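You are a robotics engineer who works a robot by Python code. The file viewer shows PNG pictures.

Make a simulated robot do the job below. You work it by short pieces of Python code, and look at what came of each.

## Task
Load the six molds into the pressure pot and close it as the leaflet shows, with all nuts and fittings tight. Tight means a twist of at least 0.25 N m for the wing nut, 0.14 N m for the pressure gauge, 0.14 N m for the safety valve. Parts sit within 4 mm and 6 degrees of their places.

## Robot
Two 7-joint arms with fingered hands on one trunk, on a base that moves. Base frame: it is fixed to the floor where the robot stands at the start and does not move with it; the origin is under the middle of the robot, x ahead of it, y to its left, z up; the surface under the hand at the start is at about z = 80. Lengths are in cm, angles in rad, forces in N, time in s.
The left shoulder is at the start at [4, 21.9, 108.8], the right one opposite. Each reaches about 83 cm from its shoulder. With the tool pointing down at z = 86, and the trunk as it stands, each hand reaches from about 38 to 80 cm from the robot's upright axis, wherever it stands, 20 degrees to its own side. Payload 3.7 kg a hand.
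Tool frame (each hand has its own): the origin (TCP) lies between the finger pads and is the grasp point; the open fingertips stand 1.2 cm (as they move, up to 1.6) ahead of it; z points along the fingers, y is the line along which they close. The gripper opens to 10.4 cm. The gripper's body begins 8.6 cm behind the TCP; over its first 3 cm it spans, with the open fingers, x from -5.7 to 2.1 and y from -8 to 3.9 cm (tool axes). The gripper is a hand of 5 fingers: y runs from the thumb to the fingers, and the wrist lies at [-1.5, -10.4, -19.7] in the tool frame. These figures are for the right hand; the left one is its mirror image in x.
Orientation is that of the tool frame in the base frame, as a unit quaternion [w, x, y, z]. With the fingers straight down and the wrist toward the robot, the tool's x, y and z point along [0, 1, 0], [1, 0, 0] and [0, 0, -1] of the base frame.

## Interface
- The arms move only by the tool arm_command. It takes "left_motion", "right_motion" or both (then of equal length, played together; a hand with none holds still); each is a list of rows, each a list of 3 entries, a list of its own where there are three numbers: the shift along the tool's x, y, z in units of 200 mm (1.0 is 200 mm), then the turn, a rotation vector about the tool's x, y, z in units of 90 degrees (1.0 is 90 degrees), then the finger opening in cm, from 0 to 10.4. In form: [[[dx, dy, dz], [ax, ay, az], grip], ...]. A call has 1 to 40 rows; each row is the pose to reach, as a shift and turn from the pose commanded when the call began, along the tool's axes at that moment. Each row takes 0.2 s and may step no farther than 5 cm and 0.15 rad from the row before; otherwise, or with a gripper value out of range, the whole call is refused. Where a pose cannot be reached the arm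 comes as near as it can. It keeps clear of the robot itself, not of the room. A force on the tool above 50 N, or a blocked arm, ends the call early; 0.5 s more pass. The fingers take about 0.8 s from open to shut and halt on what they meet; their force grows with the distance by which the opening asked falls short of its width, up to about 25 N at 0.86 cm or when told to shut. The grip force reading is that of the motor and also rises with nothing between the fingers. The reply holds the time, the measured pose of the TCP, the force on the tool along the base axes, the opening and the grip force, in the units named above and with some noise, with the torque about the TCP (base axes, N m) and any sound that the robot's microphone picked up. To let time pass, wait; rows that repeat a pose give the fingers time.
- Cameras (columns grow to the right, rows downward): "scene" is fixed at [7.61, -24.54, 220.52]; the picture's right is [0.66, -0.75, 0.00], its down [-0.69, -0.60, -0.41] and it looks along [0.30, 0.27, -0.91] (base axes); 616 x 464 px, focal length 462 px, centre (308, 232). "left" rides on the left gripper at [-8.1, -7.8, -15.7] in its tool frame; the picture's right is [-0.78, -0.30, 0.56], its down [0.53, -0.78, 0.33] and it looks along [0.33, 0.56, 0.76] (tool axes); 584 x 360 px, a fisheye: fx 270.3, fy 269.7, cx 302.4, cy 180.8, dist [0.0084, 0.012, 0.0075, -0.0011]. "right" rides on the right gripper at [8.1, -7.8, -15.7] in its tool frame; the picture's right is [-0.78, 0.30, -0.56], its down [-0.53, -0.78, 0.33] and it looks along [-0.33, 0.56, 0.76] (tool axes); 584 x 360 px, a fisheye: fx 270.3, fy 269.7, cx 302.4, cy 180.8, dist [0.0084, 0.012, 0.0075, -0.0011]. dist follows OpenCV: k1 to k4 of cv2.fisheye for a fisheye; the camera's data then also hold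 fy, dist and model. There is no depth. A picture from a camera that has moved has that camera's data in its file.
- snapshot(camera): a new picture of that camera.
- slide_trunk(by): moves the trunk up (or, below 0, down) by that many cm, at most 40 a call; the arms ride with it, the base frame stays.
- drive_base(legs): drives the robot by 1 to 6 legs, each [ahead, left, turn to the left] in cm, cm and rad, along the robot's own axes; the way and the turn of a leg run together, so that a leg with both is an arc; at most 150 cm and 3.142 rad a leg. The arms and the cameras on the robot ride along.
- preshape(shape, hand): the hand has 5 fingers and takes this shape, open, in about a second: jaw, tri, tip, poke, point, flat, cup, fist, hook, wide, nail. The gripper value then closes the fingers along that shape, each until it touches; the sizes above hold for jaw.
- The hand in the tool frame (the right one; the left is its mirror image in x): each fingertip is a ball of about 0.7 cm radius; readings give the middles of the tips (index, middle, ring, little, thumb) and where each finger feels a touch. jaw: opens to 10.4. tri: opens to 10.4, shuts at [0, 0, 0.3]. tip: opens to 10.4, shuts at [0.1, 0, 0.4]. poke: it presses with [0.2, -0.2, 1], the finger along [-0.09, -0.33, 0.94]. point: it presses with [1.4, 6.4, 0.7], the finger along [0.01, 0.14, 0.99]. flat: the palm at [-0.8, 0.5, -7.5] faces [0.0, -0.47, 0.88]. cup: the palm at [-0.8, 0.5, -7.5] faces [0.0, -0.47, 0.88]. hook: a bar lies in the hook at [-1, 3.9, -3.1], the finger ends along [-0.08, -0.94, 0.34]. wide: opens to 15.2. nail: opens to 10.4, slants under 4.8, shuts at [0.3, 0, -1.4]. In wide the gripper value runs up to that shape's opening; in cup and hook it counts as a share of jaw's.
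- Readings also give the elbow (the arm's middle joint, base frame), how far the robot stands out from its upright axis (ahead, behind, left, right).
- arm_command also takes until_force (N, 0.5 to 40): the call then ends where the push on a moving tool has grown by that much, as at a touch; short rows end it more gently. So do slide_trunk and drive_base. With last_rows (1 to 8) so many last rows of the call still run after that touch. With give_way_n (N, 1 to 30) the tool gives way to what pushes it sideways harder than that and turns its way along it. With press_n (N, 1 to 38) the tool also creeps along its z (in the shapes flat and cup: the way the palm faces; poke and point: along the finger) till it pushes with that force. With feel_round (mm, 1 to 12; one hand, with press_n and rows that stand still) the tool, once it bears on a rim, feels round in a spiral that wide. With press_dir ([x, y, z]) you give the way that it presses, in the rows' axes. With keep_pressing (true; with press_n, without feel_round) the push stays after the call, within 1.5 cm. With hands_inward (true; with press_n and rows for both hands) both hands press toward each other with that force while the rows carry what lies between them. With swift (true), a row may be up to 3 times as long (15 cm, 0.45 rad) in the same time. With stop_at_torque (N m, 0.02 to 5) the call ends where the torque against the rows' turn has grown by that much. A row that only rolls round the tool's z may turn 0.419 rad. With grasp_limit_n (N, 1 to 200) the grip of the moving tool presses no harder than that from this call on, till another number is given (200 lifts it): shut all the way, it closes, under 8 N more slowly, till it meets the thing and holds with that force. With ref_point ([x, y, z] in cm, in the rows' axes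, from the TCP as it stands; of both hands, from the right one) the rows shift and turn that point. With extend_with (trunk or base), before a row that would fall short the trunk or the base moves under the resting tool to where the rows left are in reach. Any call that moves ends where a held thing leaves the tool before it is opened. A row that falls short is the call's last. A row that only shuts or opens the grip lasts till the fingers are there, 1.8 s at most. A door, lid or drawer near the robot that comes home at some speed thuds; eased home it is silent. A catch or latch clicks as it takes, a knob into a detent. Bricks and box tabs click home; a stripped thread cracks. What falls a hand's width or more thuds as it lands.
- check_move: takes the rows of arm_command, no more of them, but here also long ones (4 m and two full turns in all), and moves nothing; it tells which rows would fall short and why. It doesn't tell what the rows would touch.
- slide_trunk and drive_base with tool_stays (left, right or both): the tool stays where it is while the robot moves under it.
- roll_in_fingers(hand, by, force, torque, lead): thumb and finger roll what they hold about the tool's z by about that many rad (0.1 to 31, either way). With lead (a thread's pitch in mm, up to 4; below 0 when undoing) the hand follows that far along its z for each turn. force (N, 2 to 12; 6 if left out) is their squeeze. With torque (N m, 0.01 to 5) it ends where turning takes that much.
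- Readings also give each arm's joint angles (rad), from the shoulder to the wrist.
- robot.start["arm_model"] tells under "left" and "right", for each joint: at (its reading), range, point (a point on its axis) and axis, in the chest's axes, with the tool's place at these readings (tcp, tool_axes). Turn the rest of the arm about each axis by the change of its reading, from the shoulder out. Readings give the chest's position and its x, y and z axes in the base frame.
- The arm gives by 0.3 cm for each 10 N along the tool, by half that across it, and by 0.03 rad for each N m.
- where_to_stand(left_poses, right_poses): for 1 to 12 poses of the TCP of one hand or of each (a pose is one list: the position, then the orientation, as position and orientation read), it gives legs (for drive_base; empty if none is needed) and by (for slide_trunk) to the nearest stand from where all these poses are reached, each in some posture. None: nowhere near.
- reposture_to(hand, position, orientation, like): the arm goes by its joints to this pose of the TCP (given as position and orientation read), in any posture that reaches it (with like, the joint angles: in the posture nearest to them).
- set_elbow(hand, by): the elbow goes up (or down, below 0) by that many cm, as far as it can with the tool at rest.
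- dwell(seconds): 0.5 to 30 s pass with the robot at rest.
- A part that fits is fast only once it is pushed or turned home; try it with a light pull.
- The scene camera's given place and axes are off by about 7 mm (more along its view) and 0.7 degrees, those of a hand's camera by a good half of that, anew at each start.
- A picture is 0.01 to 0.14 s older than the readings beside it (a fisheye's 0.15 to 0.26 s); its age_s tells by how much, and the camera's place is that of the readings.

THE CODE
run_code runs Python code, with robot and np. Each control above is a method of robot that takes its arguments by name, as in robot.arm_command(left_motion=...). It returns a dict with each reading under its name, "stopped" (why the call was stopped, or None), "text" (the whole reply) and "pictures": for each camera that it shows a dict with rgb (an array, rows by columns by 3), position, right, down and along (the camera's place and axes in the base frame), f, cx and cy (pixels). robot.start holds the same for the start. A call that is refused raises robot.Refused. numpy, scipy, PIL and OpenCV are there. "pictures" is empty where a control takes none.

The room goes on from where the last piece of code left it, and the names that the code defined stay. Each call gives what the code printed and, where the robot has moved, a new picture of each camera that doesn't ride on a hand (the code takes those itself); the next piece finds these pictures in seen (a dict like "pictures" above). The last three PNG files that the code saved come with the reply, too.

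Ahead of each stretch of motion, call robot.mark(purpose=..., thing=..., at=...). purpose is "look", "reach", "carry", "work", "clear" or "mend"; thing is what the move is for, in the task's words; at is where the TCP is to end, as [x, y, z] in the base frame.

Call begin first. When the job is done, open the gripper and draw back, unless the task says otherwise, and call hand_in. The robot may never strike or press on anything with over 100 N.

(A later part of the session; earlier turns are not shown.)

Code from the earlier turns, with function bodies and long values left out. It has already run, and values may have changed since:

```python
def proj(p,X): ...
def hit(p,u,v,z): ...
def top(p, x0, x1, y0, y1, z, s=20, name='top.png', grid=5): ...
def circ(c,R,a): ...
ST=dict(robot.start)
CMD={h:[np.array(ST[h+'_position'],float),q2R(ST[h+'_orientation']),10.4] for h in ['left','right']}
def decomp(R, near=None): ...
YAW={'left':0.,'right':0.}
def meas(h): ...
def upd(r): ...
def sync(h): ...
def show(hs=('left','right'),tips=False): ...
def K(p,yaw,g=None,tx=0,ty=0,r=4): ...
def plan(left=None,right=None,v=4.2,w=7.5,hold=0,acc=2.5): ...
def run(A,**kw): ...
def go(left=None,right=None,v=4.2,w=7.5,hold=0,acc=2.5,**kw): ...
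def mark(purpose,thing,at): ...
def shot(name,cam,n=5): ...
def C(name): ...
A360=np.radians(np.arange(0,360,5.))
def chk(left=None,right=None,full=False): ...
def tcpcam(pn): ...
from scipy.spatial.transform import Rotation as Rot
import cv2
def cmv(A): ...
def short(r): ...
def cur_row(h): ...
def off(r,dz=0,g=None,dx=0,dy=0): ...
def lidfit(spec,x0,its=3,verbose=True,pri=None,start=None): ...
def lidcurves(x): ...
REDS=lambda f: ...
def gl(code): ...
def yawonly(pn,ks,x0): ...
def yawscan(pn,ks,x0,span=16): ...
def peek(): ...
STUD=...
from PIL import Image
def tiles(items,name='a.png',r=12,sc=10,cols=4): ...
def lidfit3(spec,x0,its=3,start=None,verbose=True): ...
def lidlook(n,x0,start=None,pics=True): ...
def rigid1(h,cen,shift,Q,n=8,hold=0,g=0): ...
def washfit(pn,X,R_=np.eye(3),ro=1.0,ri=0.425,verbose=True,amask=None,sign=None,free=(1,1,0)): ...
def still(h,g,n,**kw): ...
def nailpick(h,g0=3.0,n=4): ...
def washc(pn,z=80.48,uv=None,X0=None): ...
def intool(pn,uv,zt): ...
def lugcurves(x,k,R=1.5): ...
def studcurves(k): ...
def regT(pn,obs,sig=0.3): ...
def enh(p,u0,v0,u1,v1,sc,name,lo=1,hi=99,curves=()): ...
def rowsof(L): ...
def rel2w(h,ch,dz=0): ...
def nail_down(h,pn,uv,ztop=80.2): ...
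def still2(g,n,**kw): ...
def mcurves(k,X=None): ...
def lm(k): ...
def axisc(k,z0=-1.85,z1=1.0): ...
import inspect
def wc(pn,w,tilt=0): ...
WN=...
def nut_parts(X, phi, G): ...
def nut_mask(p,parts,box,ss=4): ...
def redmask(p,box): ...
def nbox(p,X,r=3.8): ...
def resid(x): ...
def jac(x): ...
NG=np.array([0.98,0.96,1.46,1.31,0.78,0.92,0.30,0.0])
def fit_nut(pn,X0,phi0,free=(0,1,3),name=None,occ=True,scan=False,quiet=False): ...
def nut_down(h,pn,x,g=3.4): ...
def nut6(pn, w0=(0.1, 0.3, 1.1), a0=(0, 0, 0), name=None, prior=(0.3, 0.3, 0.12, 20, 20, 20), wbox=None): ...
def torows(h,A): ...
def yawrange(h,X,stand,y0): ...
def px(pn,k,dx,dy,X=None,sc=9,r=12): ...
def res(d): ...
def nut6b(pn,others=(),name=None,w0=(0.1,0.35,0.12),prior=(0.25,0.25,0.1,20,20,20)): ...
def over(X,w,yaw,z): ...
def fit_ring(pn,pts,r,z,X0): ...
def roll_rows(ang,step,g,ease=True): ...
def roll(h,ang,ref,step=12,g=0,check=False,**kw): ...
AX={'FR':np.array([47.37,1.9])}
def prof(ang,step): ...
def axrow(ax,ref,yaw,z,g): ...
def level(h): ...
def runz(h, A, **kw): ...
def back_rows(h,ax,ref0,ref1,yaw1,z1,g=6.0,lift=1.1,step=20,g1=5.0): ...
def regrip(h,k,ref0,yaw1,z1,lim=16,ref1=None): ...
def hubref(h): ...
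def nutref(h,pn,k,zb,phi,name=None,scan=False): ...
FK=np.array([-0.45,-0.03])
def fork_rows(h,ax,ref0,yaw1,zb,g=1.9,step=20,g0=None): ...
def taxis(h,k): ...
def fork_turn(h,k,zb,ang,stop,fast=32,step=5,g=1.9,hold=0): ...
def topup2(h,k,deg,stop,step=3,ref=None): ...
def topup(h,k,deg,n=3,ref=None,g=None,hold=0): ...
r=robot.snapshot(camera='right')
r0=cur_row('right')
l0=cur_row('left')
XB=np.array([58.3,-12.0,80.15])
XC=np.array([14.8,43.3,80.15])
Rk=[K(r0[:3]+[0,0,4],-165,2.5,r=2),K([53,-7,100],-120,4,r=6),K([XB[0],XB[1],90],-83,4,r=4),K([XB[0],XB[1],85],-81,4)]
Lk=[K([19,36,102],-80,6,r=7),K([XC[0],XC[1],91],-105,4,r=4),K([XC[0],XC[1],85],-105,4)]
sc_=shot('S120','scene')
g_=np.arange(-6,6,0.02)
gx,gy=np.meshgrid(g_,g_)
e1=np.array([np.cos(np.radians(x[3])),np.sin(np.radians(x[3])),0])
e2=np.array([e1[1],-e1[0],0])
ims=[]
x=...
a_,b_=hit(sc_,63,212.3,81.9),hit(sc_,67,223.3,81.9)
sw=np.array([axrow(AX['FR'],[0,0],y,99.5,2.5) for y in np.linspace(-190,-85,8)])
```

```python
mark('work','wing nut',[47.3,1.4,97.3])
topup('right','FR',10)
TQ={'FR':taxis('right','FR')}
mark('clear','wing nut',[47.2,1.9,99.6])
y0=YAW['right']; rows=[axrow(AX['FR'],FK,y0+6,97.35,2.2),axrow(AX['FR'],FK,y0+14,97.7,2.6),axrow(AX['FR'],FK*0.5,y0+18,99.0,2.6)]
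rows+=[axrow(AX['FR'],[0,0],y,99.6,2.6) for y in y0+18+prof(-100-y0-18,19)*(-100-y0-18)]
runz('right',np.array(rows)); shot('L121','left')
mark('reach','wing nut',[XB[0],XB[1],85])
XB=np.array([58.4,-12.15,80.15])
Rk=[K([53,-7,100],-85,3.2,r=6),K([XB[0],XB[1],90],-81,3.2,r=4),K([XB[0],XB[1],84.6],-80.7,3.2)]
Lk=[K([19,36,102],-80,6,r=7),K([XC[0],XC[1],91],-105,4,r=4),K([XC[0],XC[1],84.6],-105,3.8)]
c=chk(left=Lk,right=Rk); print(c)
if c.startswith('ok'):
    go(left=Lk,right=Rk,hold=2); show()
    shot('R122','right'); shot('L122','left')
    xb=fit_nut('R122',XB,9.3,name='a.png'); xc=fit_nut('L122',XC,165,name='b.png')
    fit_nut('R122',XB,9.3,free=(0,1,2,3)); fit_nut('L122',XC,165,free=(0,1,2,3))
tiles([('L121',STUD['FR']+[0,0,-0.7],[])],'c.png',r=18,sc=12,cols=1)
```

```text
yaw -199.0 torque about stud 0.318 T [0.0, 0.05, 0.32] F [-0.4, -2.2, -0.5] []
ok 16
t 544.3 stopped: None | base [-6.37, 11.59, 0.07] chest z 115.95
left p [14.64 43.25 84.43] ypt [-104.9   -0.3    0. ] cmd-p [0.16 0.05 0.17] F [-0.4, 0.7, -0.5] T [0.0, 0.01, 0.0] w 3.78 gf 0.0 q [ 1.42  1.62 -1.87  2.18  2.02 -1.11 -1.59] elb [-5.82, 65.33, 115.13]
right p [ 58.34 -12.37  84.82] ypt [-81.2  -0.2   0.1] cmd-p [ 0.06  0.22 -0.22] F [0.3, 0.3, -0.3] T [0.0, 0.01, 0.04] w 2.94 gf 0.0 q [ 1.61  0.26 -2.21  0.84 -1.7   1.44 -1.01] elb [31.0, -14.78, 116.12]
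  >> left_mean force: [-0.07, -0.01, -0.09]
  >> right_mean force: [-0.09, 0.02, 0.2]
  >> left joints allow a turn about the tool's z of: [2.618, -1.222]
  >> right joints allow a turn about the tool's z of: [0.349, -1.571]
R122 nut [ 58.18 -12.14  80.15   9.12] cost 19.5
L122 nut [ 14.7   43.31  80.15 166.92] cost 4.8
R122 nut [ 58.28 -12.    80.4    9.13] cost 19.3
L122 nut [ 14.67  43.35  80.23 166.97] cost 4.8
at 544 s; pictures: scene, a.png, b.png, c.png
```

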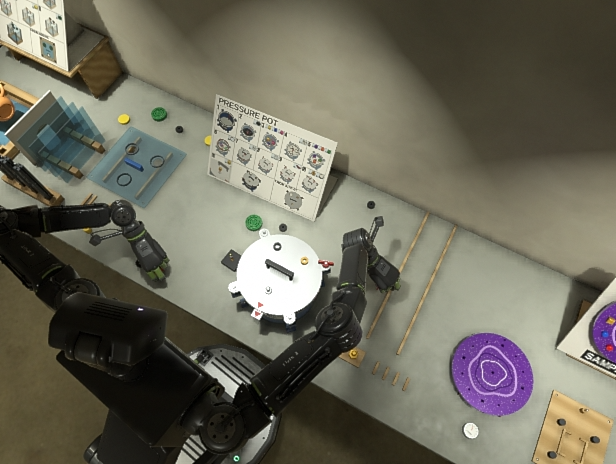

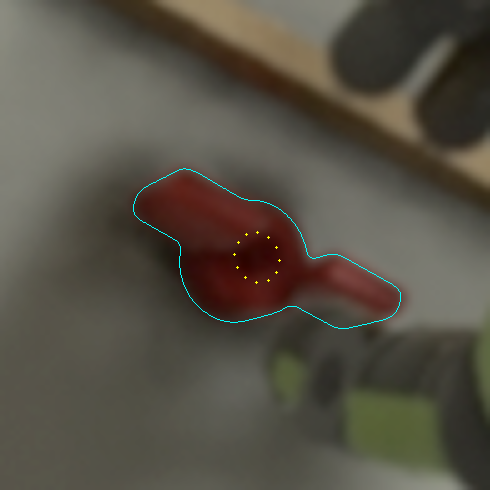

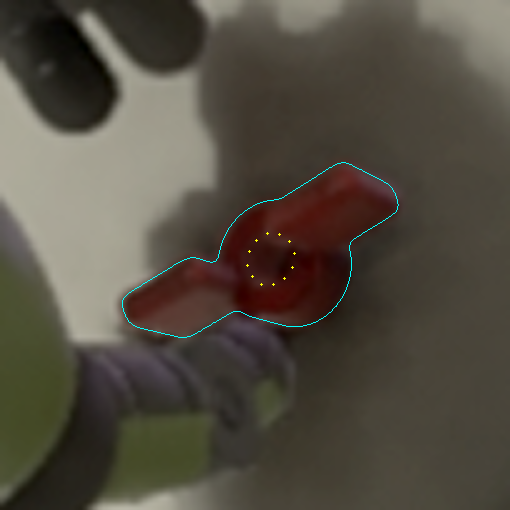

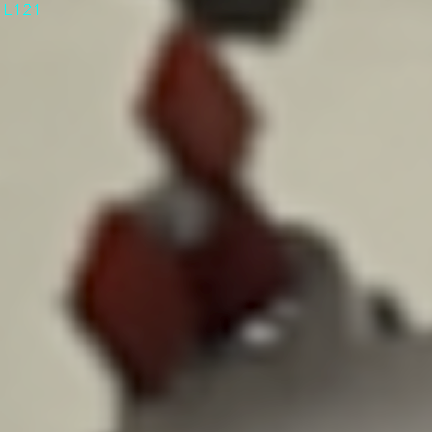

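```python
def nut_rows(h,pn,x,g,tw):
    P,Rm=tcpcam(pn); w=Rm.T@(x[:3]-P); l0=cur_row(h); d=CMD[h][1]@np.r_[w[0]-tw[0],w[1]-tw[1],0]
    d[:2]+=0.5*((P+meas(h)[0])[:2]/2-l0[:2])
    dy=((x[3]-90-decomp(Rm,YAW[h])[0])+90)%180-90; print(h,'in tool',w.round(2),'shift',d.round(2),'dyaw',round(dy,1))
    dz=81.5-l0[2]; rows=[]
    for f,k in((0.2,0.5),(0.55,0.9),(0.85,1),(1,1)):
        a=off(l0,dz*f,l0[6]+(g-l0[6])*k,d[0]*k,d[1]*k); a[3]+=dy*k; rows.append(a)
    return np.array(rows)
xb[:3]=[58.21,-12.1,80.22]
A={'right':nut_rows('right','R122',xb,3.0,(0.1,0.25)),'left':nut_rows('left','L122',xc,3.0,(-0.1,0.25))}
mark('reach','wing nut',[58.2,-12,81.1])
run(A); still2(3.0,3,press_n=2); show(tips=True)
shot('R123','right'); shot('L123','left')
for h,pn,x in(('right','R123',xb),('left','L123',xc)):
    y=fit_nut(pn,x[:3],x[3],name=h[0]+'.png'); P,Rm=tcpcam(pn); print(Rm.T@(y[:3]-P))
```

```text
right in tool [-0.1  -0.2   4.54] shift [-0.31  0.32  0.  ] dyaw 0.4
left in tool [ 0.12 -0.16  4.32] shift [0.22 0.3  0.  ] dyaw 1.8
t 546.5 stopped: None | base [-6.37, 11.59, 0.07] chest z 115.95
left p [14.6  43.33 81.37] ypt [-103.6   -0.5   -0.1] cmd-p [0. 0. 0.] F [-0.6, 0.4, -0.3] T [-0.01, 0.01, -0.05] w 3.02 gf 0.1 q [ 1.35  1.57 -1.91  2.12  2.   -1.01 -1.64] elb [-4.47, 65.29, 115.22]
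  tips [[-0.85, 2.17, 0.36], [0.87, 2.21, 0.31], [2.5, -0.72, -5.49], [3.7, -0.87, -6.06], [0.0, -2.24, 0.27]]
right p [ 57.96 -12.01  81.53] ypt [-81.2  -0.4   0.1] cmd-p [0. 0. 0.] F [-0.8, -0.2, 0.7] T [-0.02, -0.01, 0.02] w 2.88 gf 0.0 q [ 1.54  0.23 -2.22  0.8  -1.71  1.4  -0.99] elb [30.69, -13.94, 113.79]
  tips [[0.88, 2.32, 0.38], [-0.75, 2.22, 0.42], [-2.52, -0.73, -5.7], [-3.61, -0.79, -6.18], [0.03, -2.34, 0.31]]
  >> left_mean force: [0.13, 0.07, -0.07]
  >> right_mean force: [-0.39, 0.33, 0.28]
  >> right_touch: [-, [-0.77, 3.63, 0.37], -, -, -]
  >> left joints allow a turn about the tool's z of: [2.793, -0.873]
  >> right joints allow a turn about the tool's z of: [0.175, -1.571]
R123 nut [ 58.2  -12.1   80.22   7.7 ] cost 23.7
[0.16 0.3  1.33]
L123 nut [ 14.51  43.3   80.15 166.55] cost 35.2
[ 0.   -0.09  1.14]
at 547 s; pictures: scene, r.png, l.png
```

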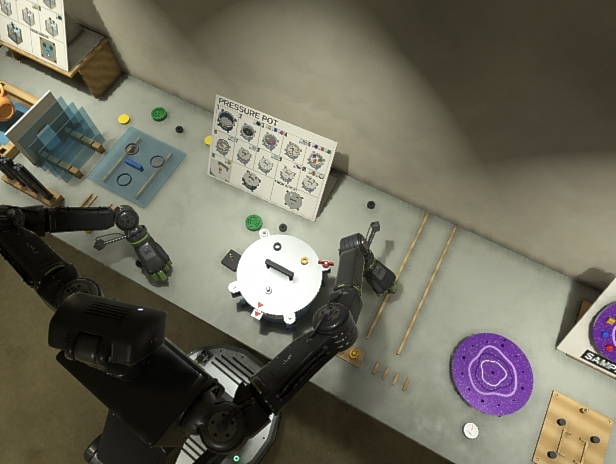

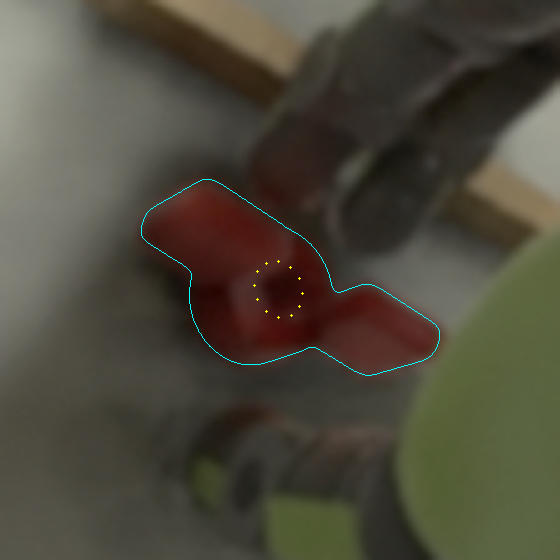

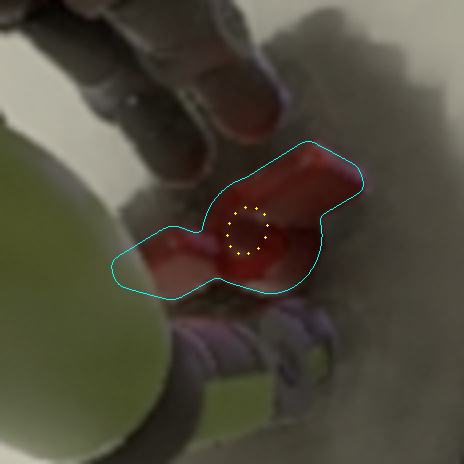

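```python
def tsh(h,r,dx,dy,dz,g):
    d=CMD[h][1]@[dx,dy,0]; return off(r,dz,g,d[0],d[1])
r0=cur_row('right'); l0=cur_row('left')
run({'right':np.array([tsh('right',r0,0,-0.08,0,2.2),tsh('right',r0,0,-0.1,-0.25,2.2),tsh('right',r0,0,-0.1,-0.42,2.2)]),
     'left':np.array([tsh('left',l0,0.05,-0.15,-0.05,2.8),tsh('left',l0,0.08,-0.28,-0.17,2.6),tsh('left',l0,0.08,-0.28,-0.27,2.5)])}); show()
still2(0,2,press_n=2,grasp_limit_n=12); show(tips=True)
```

```text
t 547.6 stopped: None | base [-6.37, 11.59, 0.07] chest z 115.99
left p [14.67 43.53 81.22] ypt [-103.6   -0.5   -0.1] cmd-p [ 0.07  0.05 -0.12] F [-0.8, -0.2, 3.7] T [0.06, 0.0, -0.03] w 2.39 gf 0.0 q [ 1.35  1.57 -1.91  2.11  2.01 -1.02 -1.65] elb [-4.22, 65.11, 114.88]
right p [ 58.11 -11.94  81.16] ypt [-81.3  -0.4   0.4] cmd-p [-0.17  0.03 -0.05] F [-0.8, -1.0, 3.7] T [-0.05, -0.02, 0.02] w 2.11 gf 3.6 q [ 1.53  0.23 -2.22  0.78 -1.72  1.4  -0.99] elb [30.88, -13.38, 113.48]
  >> left_touch: [[-1.18, 1.93, 1.25], [1.37, 1.78, 1.22], -, -, [-0.48, -2.2, 1.26]]
  >> right_touch: [[0.82, 1.3, 0.62], -, -, -, [0.25, -0.6, 0.07]]
  >> left joints allow a turn about the tool's z of: [2.793, -0.873]
  >> right joints allow a turn about the tool's z of: [0.175, -1.571]
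t 548.5 stopped: None | base [-6.37, 11.59, 0.07] chest z 115.98
left p [14.91 43.59 81.22] ypt [-103.1   -0.1    0. ] cmd-p [0. 0. 0.] F [0.5, 0.6, 3.0] T [0.04, 0.02, -0.03] w 0.86 gf 11.8 q [ 1.35  1.57 -1.91  2.12  2.   -1.01 -1.64] elb [-4.44, 65.4, 114.95]
  tips [[-0.84, 1.11, 0.39], [0.92, 0.97, 0.38], [2.49, -0.75, -5.48], [3.58, -0.83, -6.23], [-0.05, -1.58, 0.3]]
right p [ 58.12 -11.96  81.19] ypt [-81.2  -0.4   0.3] cmd-p [0. 0. 0.] F [-0.9, 0.1, 3.5] T [-0.01, -0.02, 0.0] w 1.71 gf 12.2 q [ 1.53  0.23 -2.22  0.78 -1.71  1.4  -1.  ] elb [30.88, -13.38, 113.48]
  tips [[0.91, 1.54, 0.31], [-0.89, 1.06, 0.26], [-2.51, -0.48, -6.5], [-3.68, -0.53, -7.08], [0.06, -1.2, 0.11]]
  >> left_mean force: [0.45, 1.31, 4.78]
  >> left_touch: [[-0.8, 0.59, 0.45], [0.65, 0.59, 0.31], -, -, [-0.15, -1.44, 0.61]]
  >> right_mean force: [-0.36, -0.17, 3.59]
  >> right_touch: [[0.71, 1.19, 0.58], [-0.61, 0.69, 0.23], -, -, [0.13, -0.64, 0.23]]
  >> left joints allow a turn about the tool's z of: [2.793, -0.873]
  >> right joints allow a turn about the tool's z of: [0.175, -1.571]
at 548 s; pictures: scene
```

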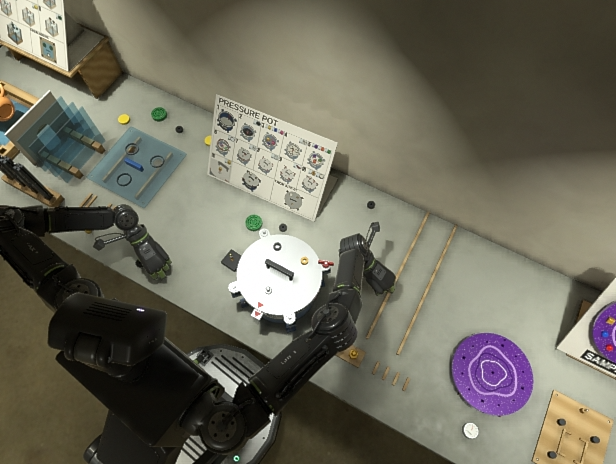

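```python
mark('carry','wing nut',[15,43,87])
r0=cur_row('right'); l0=cur_row('left'); dz=[0.5,1.6,3.2,5,6,6,6]
run({'right':np.array([off(r0,d) for d in dz]),'left':np.array([off(l0,d) for d in dz])}); show(tips=True)
shot('R124','right'); shot('L124','left')
bR,xR=nut6b('R124',name='a.png',w0=(0.2,0.3,0.15)); bL,xL=nut6b('L124',name='b.png',w0=(-0.1,-0.1,0.15))
```

```text
t 550.2 stopped: None | base [-6.37, 11.59, 0.07] chest z 116.09
left p [14.86 43.53 87.25] ypt [-103.1   -0.3    0. ] cmd-p [ 0.05  0.06 -0.03] F [0.1, 0.0, -0.1] T [0.01, 0.0, -0.01] w 0.99 gf 8.2 q [ 1.43  1.66 -1.78  2.2   2.05 -1.18 -1.54] elb [-7.03, 65.22, 115.75]
  tips [[-0.84, 1.11, 0.39], [0.92, 0.97, 0.38], [2.53, -0.46, -6.45], [3.68, -0.62, -7.04], [0.05, -1.45, 0.29]]
right p [ 57.87 -12.02  87.1 ] ypt [-81.1  -0.2   0.2] cmd-p [0.25 0.06 0.09] F [0.5, 0.4, -0.1] T [0.01, 0.01, -0.01] w 1.2 gf 12.3 q [ 1.64  0.3  -2.14  0.91 -1.74  1.51 -1.  ] elb [30.66, -15.61, 116.91]
  tips [[0.93, 1.44, 0.41], [-0.9, 0.95, 0.14], [-2.51, -0.48, -6.5], [-3.74, -0.5, -7.08], [0.15, -1.26, 0.22]]
  >> left_mean force: [-0.03, -0.2, 0.14]
  >> left_touch: [[-0.76, 0.76, 0.4], [0.65, 0.62, 0.37], -, -, [-0.22, -0.98, 0.37]]
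  >> right_mean force: [0.01, -0.12, 0.55]
  >> right_touch: [[0.72, 0.99, 0.41], [-0.55, 0.61, 0.23], -, -, [0.18, -0.72, 0.35]]
  >> left joints allow a turn about the tool's z of: [2.443, -1.047]
  >> right joints allow a turn about the tool's z of: [0.349, -1.571]
R124 hub top [0.28 0.39 0.18] bottom [0.31 0.38 1.14] tilt [ 0.6  1.7 -0. ] [] cost 52.7
L124 hub top [-0.26  0.16  0.24] bottom [-0.55  0.18  1.15] tilt [ -1.8 -17.8   3.2] [] cost 106.6
at 550 s; pictures: scene, a.png, b.png
```

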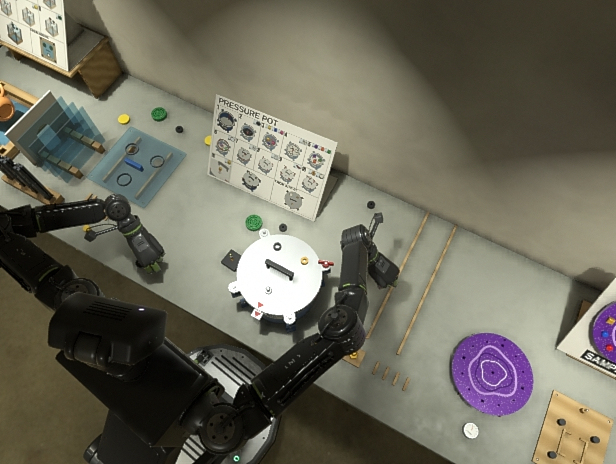

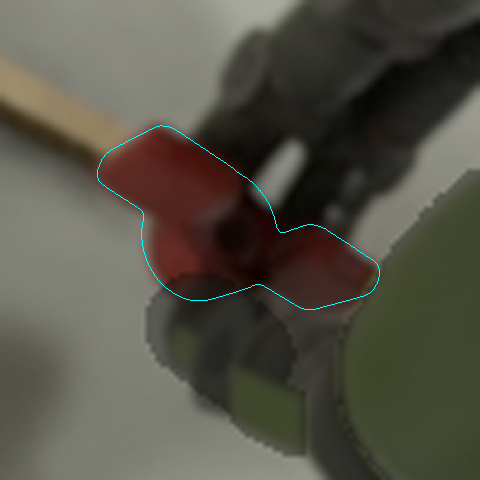

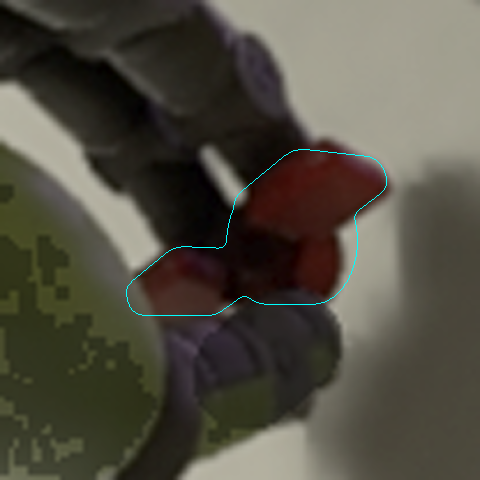

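```python
NB=np.array([0.22,0.25,1.12]); NC=np.array([-0.1,-0.05,1.15])
yL=-75; tg=over(STUD['NL']+[0.1,0.2,0],NC,yL,98.75)
Lk=[K([15.5,41,96],-100,0,r=6),K([tg[0]-1,tg[1]+4,102],-78,0,r=4),K([tg[0],tg[1],101],yL,0,r=2),K(tg,yL,0)]
Rk=[K([56,-13.5,97],-75,0,r=6),K([43,-17,101],-45,0)]
c=chk(left=Lk,right=Rk); print(c)
mark('carry','wing nut',tg)
if c.startswith('ok'):
    go(left=Lk,right=Rk,hold=3); show(tips=True)
    shot('L125','left'); shot('R125','right')
    enh(C('L125'),270,185,350,265,9,'a.png',lo=0.5,hi=97,curves=axisc('NL',-1.65,2))
    nut6b('L125',name='b.png',w0=(-0.1,-0.1,0.15)); nut6b('R125',w0=(0.2,0.3,0.15))
```

```text
ok 12
t 554.1 stopped: None | base [-6.37, 11.59, 0.07] chest z 115.8
left p [24.72 16.75 98.83] ypt [-75.2  -0.3  -0.2] cmd-p [ 0.28 -0.23 -0.08] F [0.6, 0.5, -0.2] T [-0.01, -0.01, -0.03] w 0.78 gf 8.0 q [ 1.73  0.79 -1.63  2.33  1.58 -0.89  0.18] elb [18.0, 56.26, 119.71]
  tips [[-0.84, 1.18, 0.38], [0.96, 0.89, 0.39], [2.59, -0.36, -6.49], [3.68, -0.62, -7.04], [-0.08, -1.36, 0.31]]
right p [ 42.75 -17.19 100.75] ypt [-44.5   0.1   0.2] cmd-p [0.25 0.19 0.25] F [-0.1, -0.3, -0.5] T [0.0, 0.01, -0.01] w 1.15 gf 12.1 q [ 2.18  0.98 -2.15  2.06 -1.93  1.55 -1.26] elb [17.59, -34.47, 126.1]
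  tips [[0.9, 1.43, 0.4], [-0.9, 1.02, 0.35], [-2.51, -0.48, -6.5], [-3.74, -0.5, -7.08], [-0.01, -1.27, 0.23]]
  >> left_mean force: [0.14, -0.06, -0.43]
  >> left_touch: [[-0.73, 0.79, 0.44], [0.56, 0.75, 0.35], -, -, [-0.22, -0.97, 0.44]]
  >> right_mean force: [-0.32, 0.02, -0.06]
  >> right_touch: [[0.74, 1.03, 0.3], [-0.59, 0.53, 0.29], -, -, [0.15, -0.69, 0.33]]
  >> left joints allow a turn about the tool's z of: [3.491, -0.698]
  >> right joints allow a turn about the tool's z of: [4.712, -1.222]
L125 hub top [-0.3   0.14  0.23] bottom [-0.5   0.13  1.17] tilt [  0.1 -12.1   3.7] [] cost 151.3
R125 hub top [0.31 0.37 0.19] bottom [0.45 0.34 1.14] tilt [ 1.4  8.8 -0.2] [] cost 38.3
at 554 s; pictures: scene, a.png, b.png
```

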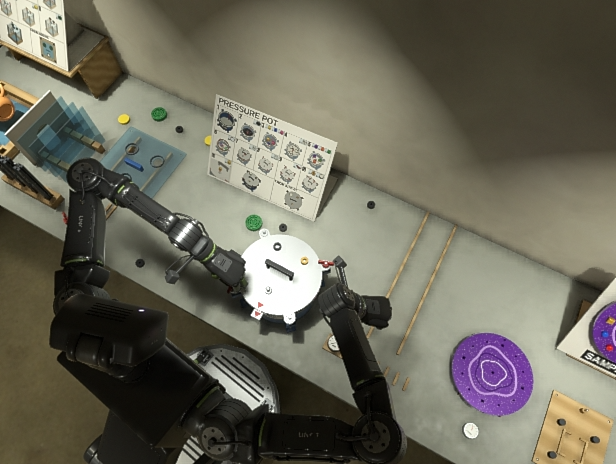

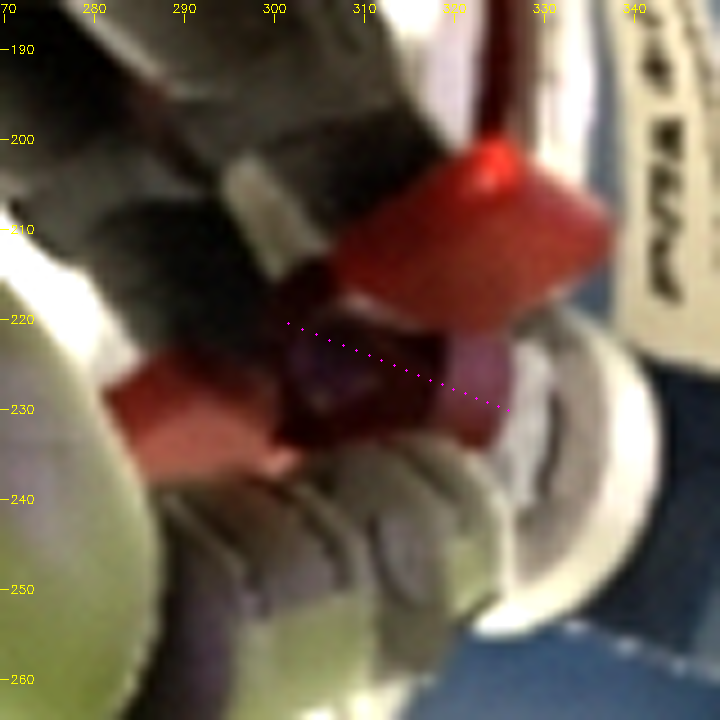

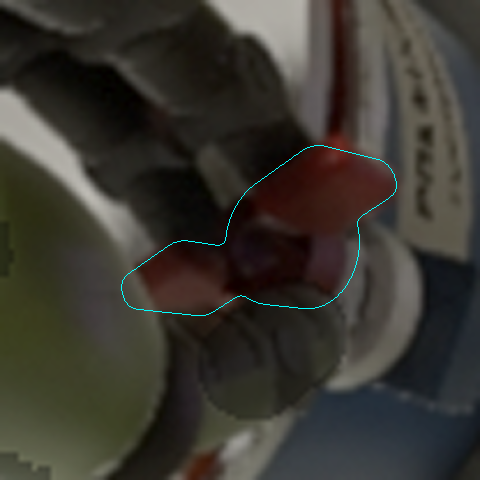

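```python
def nut_edges(pn,w,az=0):
    P,Rm=tcpcam(pn); Q=Rm@Rot.from_rotvec([0,0,np.radians(az)]).as_matrix(); c=P+Rm@w; a=np.radians(np.arange(0,360,15)); out=[]
    for r_,z in((0.43,0),(0.98,0),(0.98,0.96)): out.append(c+np.c_[r_*np.cos(a),r_*np.sin(a),0*a+z]@Q.T)
    for s in(1,-1):
        cs=np.array([[0.75,0,-1.2],[2.17,0,-1.2],[2.17,0,0.5],[0.98,0,0.5]])*[s,1,1]
        out.append(c+np.concatenate([np.linspace(cs[i],cs[i+1],8) for i in range(3)])@Q.T)
    return out
p=C('L125'); P,Rm=tcpcam('L125'); w=intool('L125',(306.5,225.3),0.22); print(w)
Xw,e=fit_ring('L125',[(336.8,229),(336.3,236),(334.5,242),(331,246),(335.5,223.5),(332,220)],1.05,95.3,STUD['NL']); print(Xw,e.round(2),Rm.T@(Xw-P))
Xl,e=fit_ring('L125',[(343,232),(342,226),(341.5,241),(337,248.5),(330,253.5),(324,255),(338,221)],1.75,95.15,STUD['NL']); print(Xl,e.round(2),Rm.T@(Xl-P))
enh(p,275,190,350,260,11,'a.png',lo=0.5,hi=97,curves=nut_edges('L125',w,2)+[circ(Xw,1.05,A360[::3]),circ(Xw,0.4,A360[::6])])
```

```text
[0.03 0.1  0.22]
[24.83 16.57 95.3 ] [-0.07 -0.1   0.04  0.13  0.05  0.12] [0.2  0.23 3.56]
[25.18 16.59 95.15] [ 0.02  0.02  0.02  0.01 -0.02 -0.04 -0.08] [0.55 0.3  3.71]
at 554 s; pictures: a.png
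```

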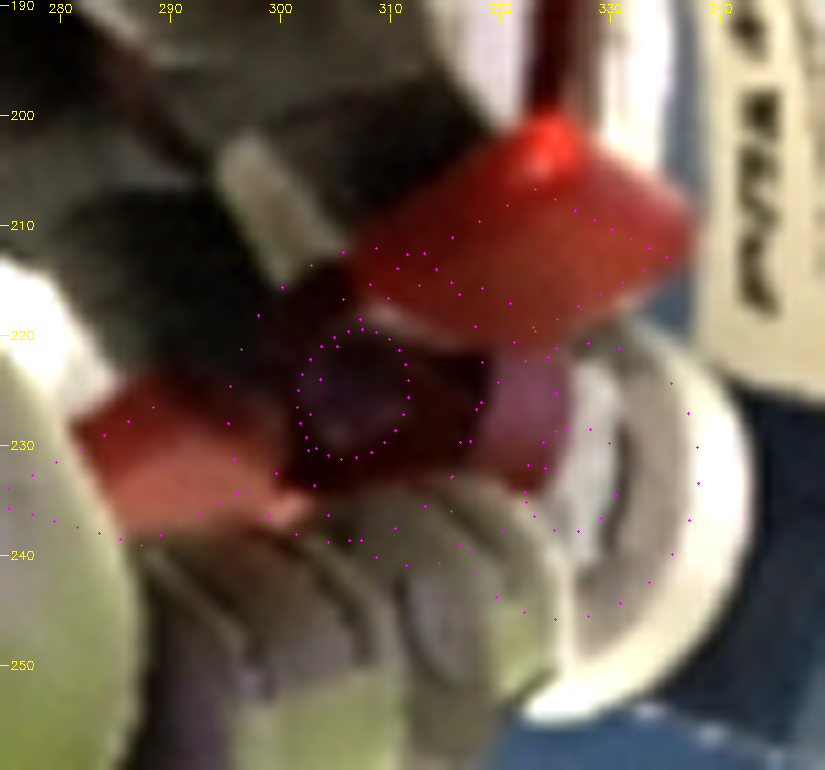

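```python
def sil(pn,poses,box,sc=7,name='a.png',gam=0.6):
    p=C(pn); P,Rm=tcpcam(pn); base=nut_parts([0,0,-NG[1]],0,NG); F=np.diag([1,-1,-1.]); u0,v0,u1,v1=box; ims=[]
    for w,a in poses:
        Q=Rm@Rot.from_rotvec(np.radians(a)).as_matrix()@F; c=P+Rm@np.array(w)
        im=cv2.resize((255*np.clip(p['rgb'][v0:v1,u0:u1]/200.,0,1)**gam).astype(np.uint8),None,fx=sc,fy=sc,interpolation=cv2.INTER_CUBIC)
        for b in base:
            uv=(proj(p,c+b@Q.T)-[u0,v0]+.5)*sc; h=cv2.convexHull((uv*16).astype(np.int32)); cv2.polylines(im,[h],True,(0,255,255),1,cv2.LINE_AA,4)
        t=np.radians(np.arange(0,360,20))
        for q in proj(p,c+np.c_[.43*np.cos(t),.43*np.sin(t),0*t]@Q.T): cv2.circle(im,(int((q[0]-u0+.5)*sc),int((q[1]-v0+.5)*sc)),1,(255,255,0),-1)
        ims.append(im)
    Image.fromarray(np.vstack([np.hstack(ims[i:i+2]) for i in range(0,len(ims),2)])).save(name)
sil('L125',[(w,(0,0,2)),(w,(8,0,2)),(w,(0,-8,2)),(w,(5,-5,0))],(272,192,345,250))
sil('R125',[((0.25,0.35,0.18),(0,0,0)),((0.25,0.35,0.18),(0,8,0))],(266,190,339,248),name='b.png')
Xw,e=fit_ring('L125',[(331.3,231),(330.8,236),(329,240.5),(330.8,226),(329.5,222.5)],1.05,95.3,STUD['NL']+[0.4,0.3,0]); print(Xw,e.round(2),Rm.T@(Xw-P))
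```

```text
[25.35 16.36 95.3 ] [-0.06 -0.01  0.05 -0.01  0.05] [0.66 0.57 3.56]
at 554 s; pictures: a.png, b.png
```

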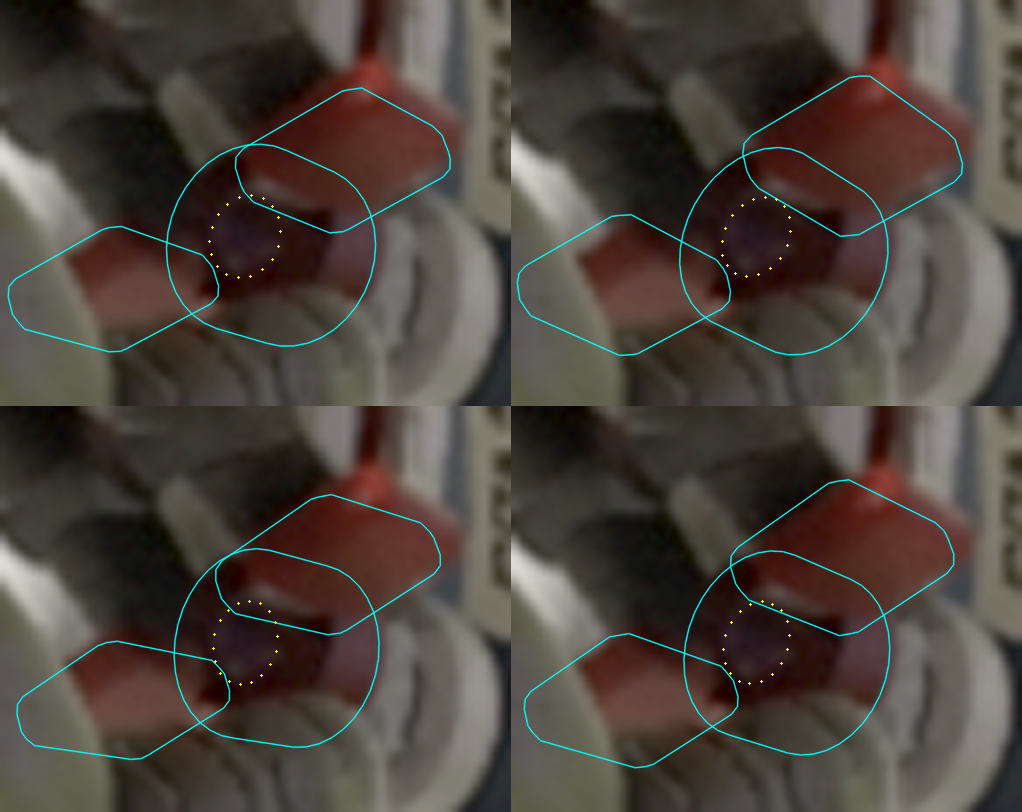

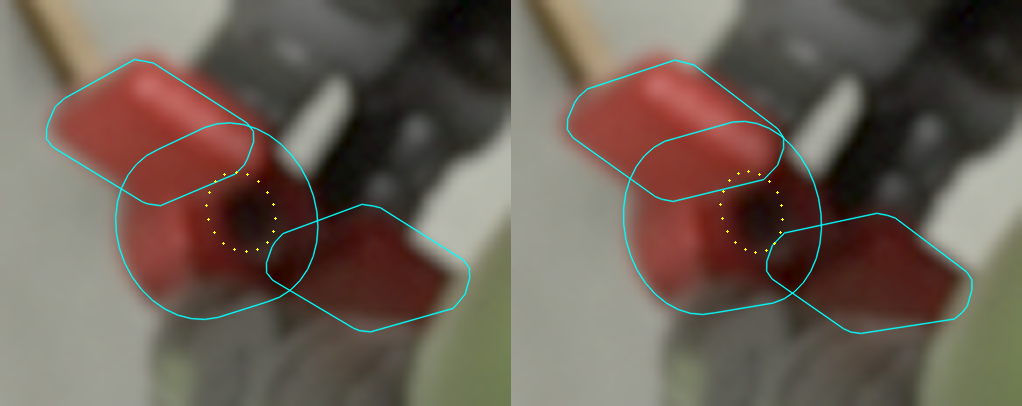

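```python
print(P)
l0=cur_row('left'); a=l0.copy(); a[:3]=[25.32,16.62,98.3]; b=a.copy(); b[2]=98.6
mark('work','wing nut',[25.3,16.6,97.1])
run({'left':np.array([b,a])})
r=still('left',0,3,press_n=4,feel_round=3); show('left',True)
shot('L126','left'); enh(C('L126'),270,185,350,265,8,'a.png',lo=0.5,hi=97)
```

```text
[24.58 16.76 98.86]
t 559.4 stopped: stopped in row 3 (left hand): it sank and bears again, or is held from two sides; the commanded pose is now the measured one | base [-6.37, 11.59, 0.07] chest z 115.8
left p [25.31 16.57 96.78] ypt [-75.3  -0.4   0.5] cmd-p [0. 0. 0.] F [0.3, 0.6, 2.1] T [0.01, -0.05, -0.01] w 0.63 gf 11.8 q [ 1.68  0.79 -1.66  2.32  1.5  -0.87  0.18] elb [18.27, 55.64, 118.15]
  tips [[-0.8, 0.84, 0.29], [0.85, 0.76, 0.3], [2.59, -0.36, -6.49], [3.65, -0.6, -6.96], [-0.01, -1.1, 0.29]]
  >> left_mean force: [1.44, -0.15, 1.65]
  >> left_touch: [[-0.71, 0.72, 0.24], [0.52, 0.42, 0.93], -, -, [-0.05, -0.98, 0.33]]
  >> right_mean force: [-0.01, -0.03, -0.11]
  >> right_touch: [[0.73, 1.01, 0.43], [-0.62, 0.67, 0.36], -, -, [0.24, -0.6, 0.31]]
  >> left joints allow a turn about the tool's z of: [3.491, -2.269]
  >> the left tool went since the first touch: [0.18, -0.08, -1.2]
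  >> stopped in row 3 (left hand): it sank and bears again, or is held from two sides; the commanded pose is now the measured one
at 559 s; pictures: scene, a.png
```

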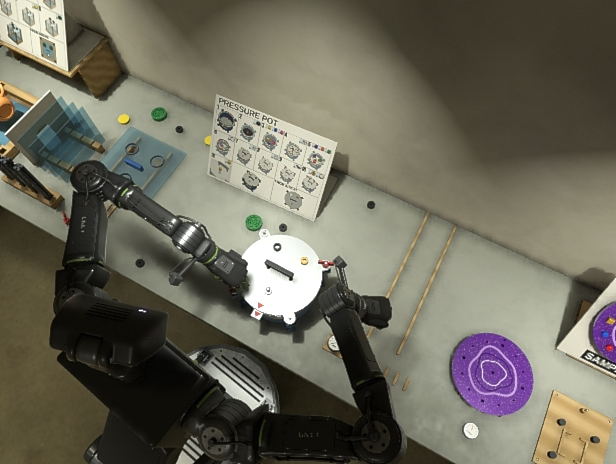

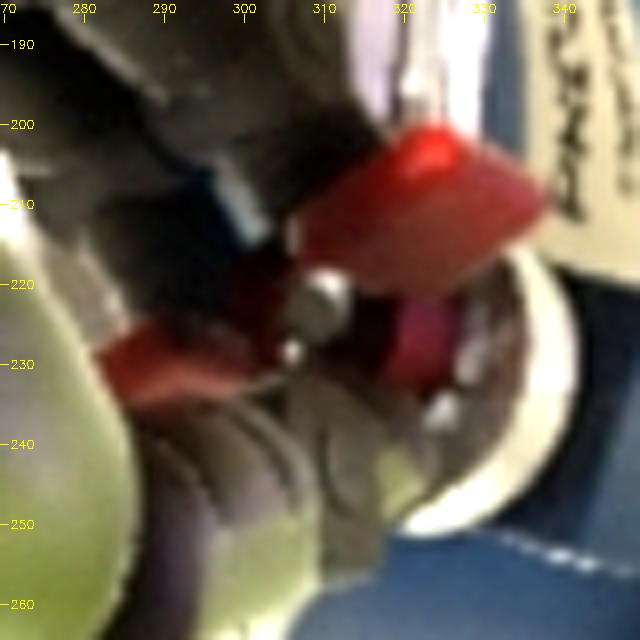

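```python
w=intool('L126',(307.7,222.7),0.1); print(w)
refC=[w[0]*0.6,0.1]
P,Rm=meas('left'); AX['NL']=(P+Rm@np.r_[refC,0])[:2]; print(AX)
c=roll('left',180,refC,check=True); print(c)
if 'every' in c:
    r=roll('left',180,refC,step=12,press_n=3,stop_at_torque=0.2); show('left',True)
    shot('L127','left'); enh(C('L127'),270,185,350,265,8,'a.png',lo=0.5,hi=97)
    P,Rm=meas('left'); print((P+Rm@np.r_[refC,0]))
```

```text
[-0.19  0.17  0.1 ]
{'FR': array([47.15,  1.9 ]), 'NL': array([25.23, 16.45])}
every row is in reach
t 563.1 stopped: None | base [-6.37, 11.6, 0.07] chest z 115.69
left p [24.7  16.35 96.76] ypt [-255.5    0.1    0.5] cmd-p [0. 0. 0.] F [-8.0, 2.5, 1.8] T [0.09, 0.06, 0.04] w 0.5 gf 11.9 q [ 1.72  0.05 -1.68  1.83  1.94 -2.04 -2.72] elb [27.58, 35.15, 120.16]
  tips [[-0.99, 1.02, 0.39], [1.0, 0.66, 0.3], [2.59, -0.36, -6.49], [3.73, -0.6, -7.09], [0.23, -0.85, 0.21]]
  >> left_touch: [[-0.81, 0.85, 0.38], [0.64, 0.39, 0.7], -, -, [0.13, -0.57, 0.24]]
  >> right_touch: [[0.76, 1.01, 0.44], [-0.59, 0.65, 0.29], -, -, [0.19, -0.75, 0.28]]
  >> left joints allow a turn about the tool's z of: [0.349, -2.967]
[24.78 16.47 96.76]
at 563 s; pictures: scene, a.png
```

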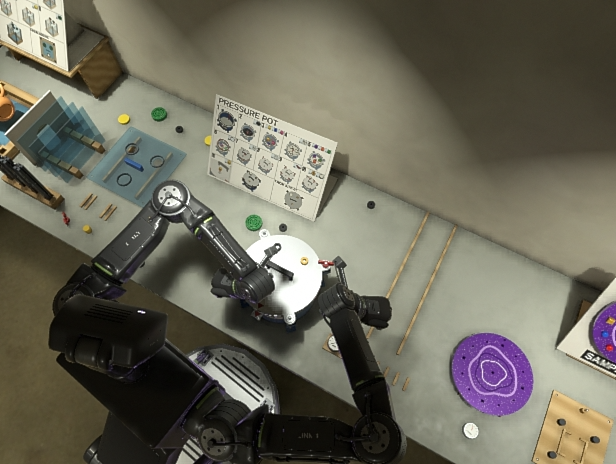

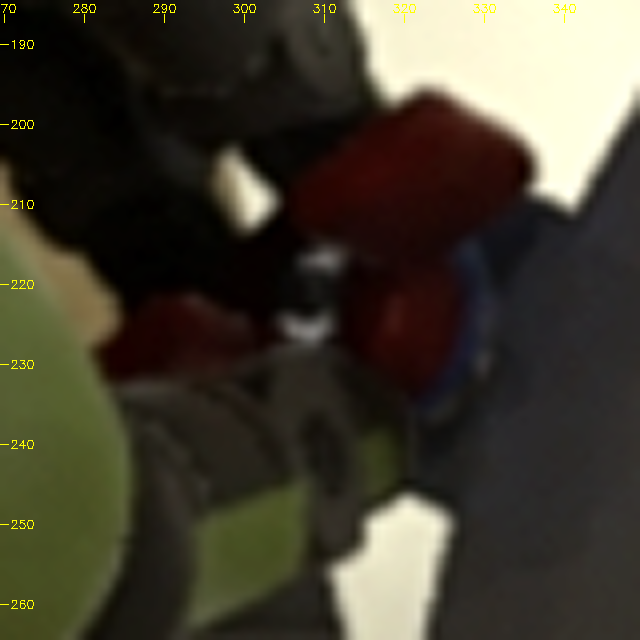

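```python
BIAS={'left':np.array([-0.38,0.0]),'right':np.zeros(2)}
AX['NL']=np.array([24.87,16.45]); CIRC={}
def thumb_row(h,k,th,rho,yaw,z,g):
    c=AX[k]+rho*np.array([np.cos(np.radians(th)),np.sin(np.radians(th))])
    return axrow(c,np.array([0,-(g/2+0.84)])+BIAS[h],yaw,z,g)
def circle_rows(h,k,th0,steps,yaw1,zb,g=4.2,rho=1.9,pitch=0.15,lead=False):
    r0=cur_row(h); y0=r0[3]; rows=[]
    if lead:
        rows=[axrow(AX[k],BIAS[h]+[0,0.05],y0,r0[2]+0.1,3.2),thumb_row(h,k,th0,2.5,y0,(r0[2]+zb+2.0)/2+0.2,g),thumb_row(h,k,th0-8,2.05,y0,zb+2.0,g)]; th0-=8
    a=np.cumsum(steps); n=len(a); dy=np.clip((yaw1-y0)/n,-8.2,8.2)
    for i,x in enumerate(a): rows.append(thumb_row(h,k,th0-x,rho,y0+dy*(i+1),zb+2.0-pitch*x/360,g))
    CIRC[h]=dict(th=th0-a,z=zb-pitch*a/360,n0=3 if lead else 0)
    return np.array(rows)
rows=circle_rows('left','NL',YAW['left']+180,[15,24]+[30]*21+[22,14],-150,95.85,lead=True)
print(rows[:6].round(2),rows[-1].round(2),CIRC['left']['th'][-1]); c=short(cmv({'left':rows})); print(c)
if 'every' in c:
    mark('work','wing nut',rows[-1][:3]); runz('left',rows); show('left',True)
    print('torque',taxis('left','NL'))
    shot('L128','left'); x=fit_nut('L128',np.r_[AX['NL'],95.6],CIRC['left']['th'][-1]-33,name='a.png'); print('expected phi',(CIRC['left']['th'][-1]-33)%180)
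```

```text
[[  24.51   16.31   96.86 -255.52    0.      0.      3.2 ]
 [  24.39   16.78   97.51 -255.52    0.      0.      4.2 ]
 [  24.     17.16   97.85 -255.52    0.      0.      4.2 ]
 [  23.29   17.23   97.84 -251.3     0.      0.      4.2 ]
 [  22.35   17.41   97.83 -247.08    0.      0.      4.2 ]
 [  21.51   18.02   97.82 -242.86    0.      0.      4.2 ]] [  23.21   12.88   97.56 -150.      0.      0.      4.2 ] -788.5225469924395
every row is in reach
t 569.2 stopped: None | base [-6.38, 11.6, 0.07] chest z 115.99
left p [22.6  12.83 98.15] ypt [-149.1    0.6   -0.1] cmd-p [ 0.61  0.05 -0.59] F [-20.7, -2.2, 12.9] T [0.45, -0.34, 0.63] w 5.65 gf 0.1 q [ 1.82  0.36 -1.8   1.86  2.4  -1.21 -1.41] elb [24.81, 44.9, 123.27]
  tips [[-0.87, 2.75, 0.37], [0.85, 2.79, 0.32], [2.46, -0.7, -5.56], [3.66, -0.79, -6.24], [-1.58, -3.19, 0.32]]
  >> left_touch: [-, -, -, -, [-1.47, -4.1, 0.11]]
  >> right_touch: [[0.84, 0.98, 0.4], [-0.51, 0.6, 0.33], -, -, [0.33, -0.74, 0.23]]
  >> left joints allow a turn about the tool's z of: [2.269, -1.396]
torque -0.069
L128 nut [  24.87   16.45   95.6  -821.57] cost 246.6
expected phi 78.47745300756048
at 570 s; pictures: scene, a.png
```

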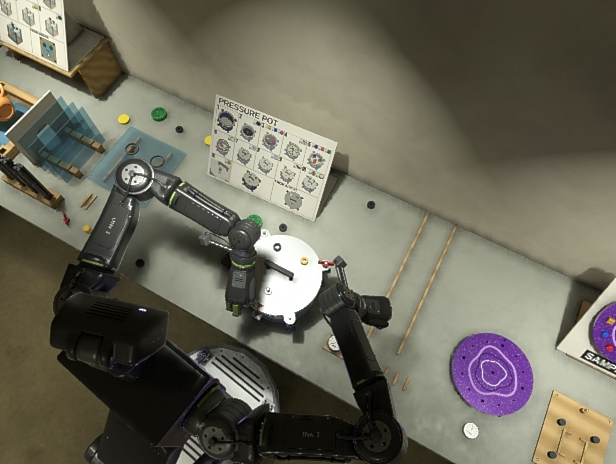

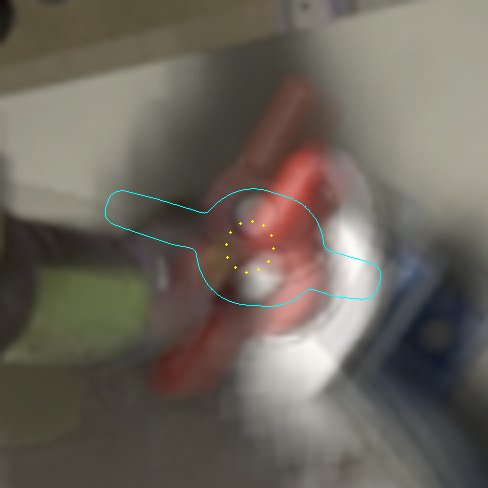

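```python
shot('L129','left'); shot('S129','scene')
p=C('L129'); Image.fromarray((255*(p['rgb']/255.)**0.7).astype(np.uint8)).resize((1168,720),Image.BICUBIC).save('a.png')
u,v=proj(p,np.r_[AX['NL'],96.5]); enh(p,int(u)-50,int(v)-45,int(u)+45,int(v)+45,8,'b.png',lo=0.5,hi=98)
s=C('S129'); u,v=proj(s,np.r_[AX['NL'],96.5]); enh(s,int(u)-30,int(v)-30,int(u)+40,int(v)+40,10,'c.png')
print(ST['text'][-900:])
```

```text
08, -1.407]
left_elbow: [24.81, 44.9, 123.27]
right_position: [42.51, -17.04, 100.87]
right_orientation: [-0.001, 0.923, 0.385, 0.003]
right_contact_force: [-0.4, 0.2, -0.5]
right_wrist_torque: [0.02, 0.03, 0.0]
right_grip_width: 1.15
right_gripper_force: 11.8
right_shape: tri
right_fingertips: [[0.9, 1.43, 0.4], [-0.9, 1.02, 0.35], [-2.51, -0.48, -6.5], [-3.72, -0.64, -7.1], [0.16, -1.3, 0.2]]
right_touch: [[0.84, 0.98, 0.4], [-0.51, 0.6, 0.33], -, -, [0.33, -0.74, 0.23]]
right_joint angles: [2.171, 0.977, -2.15, 2.054, -1.937, 1.545, -1.26]
right_elbow: [17.65, -34.32, 125.89]
left joints allow a turn about the tool's z of: [2.269, -1.396]
trunk travel left (down, up): [-39.5, 7.6]
robot x, y, heading: [-6.38, 11.6, 0.07]
stands out: [50.6, 34.8, 37.3, 55.0]
chest position: [-6.39, 10.96, 115.99]
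chest axes: [[0.9972, 0.0741, 0.0027], [-0.0741, 0.9972, 0.0015], [-0.0026, -0.0017, 1.0]]
at 570 s; pictures: a.png, b.png, c.png
```

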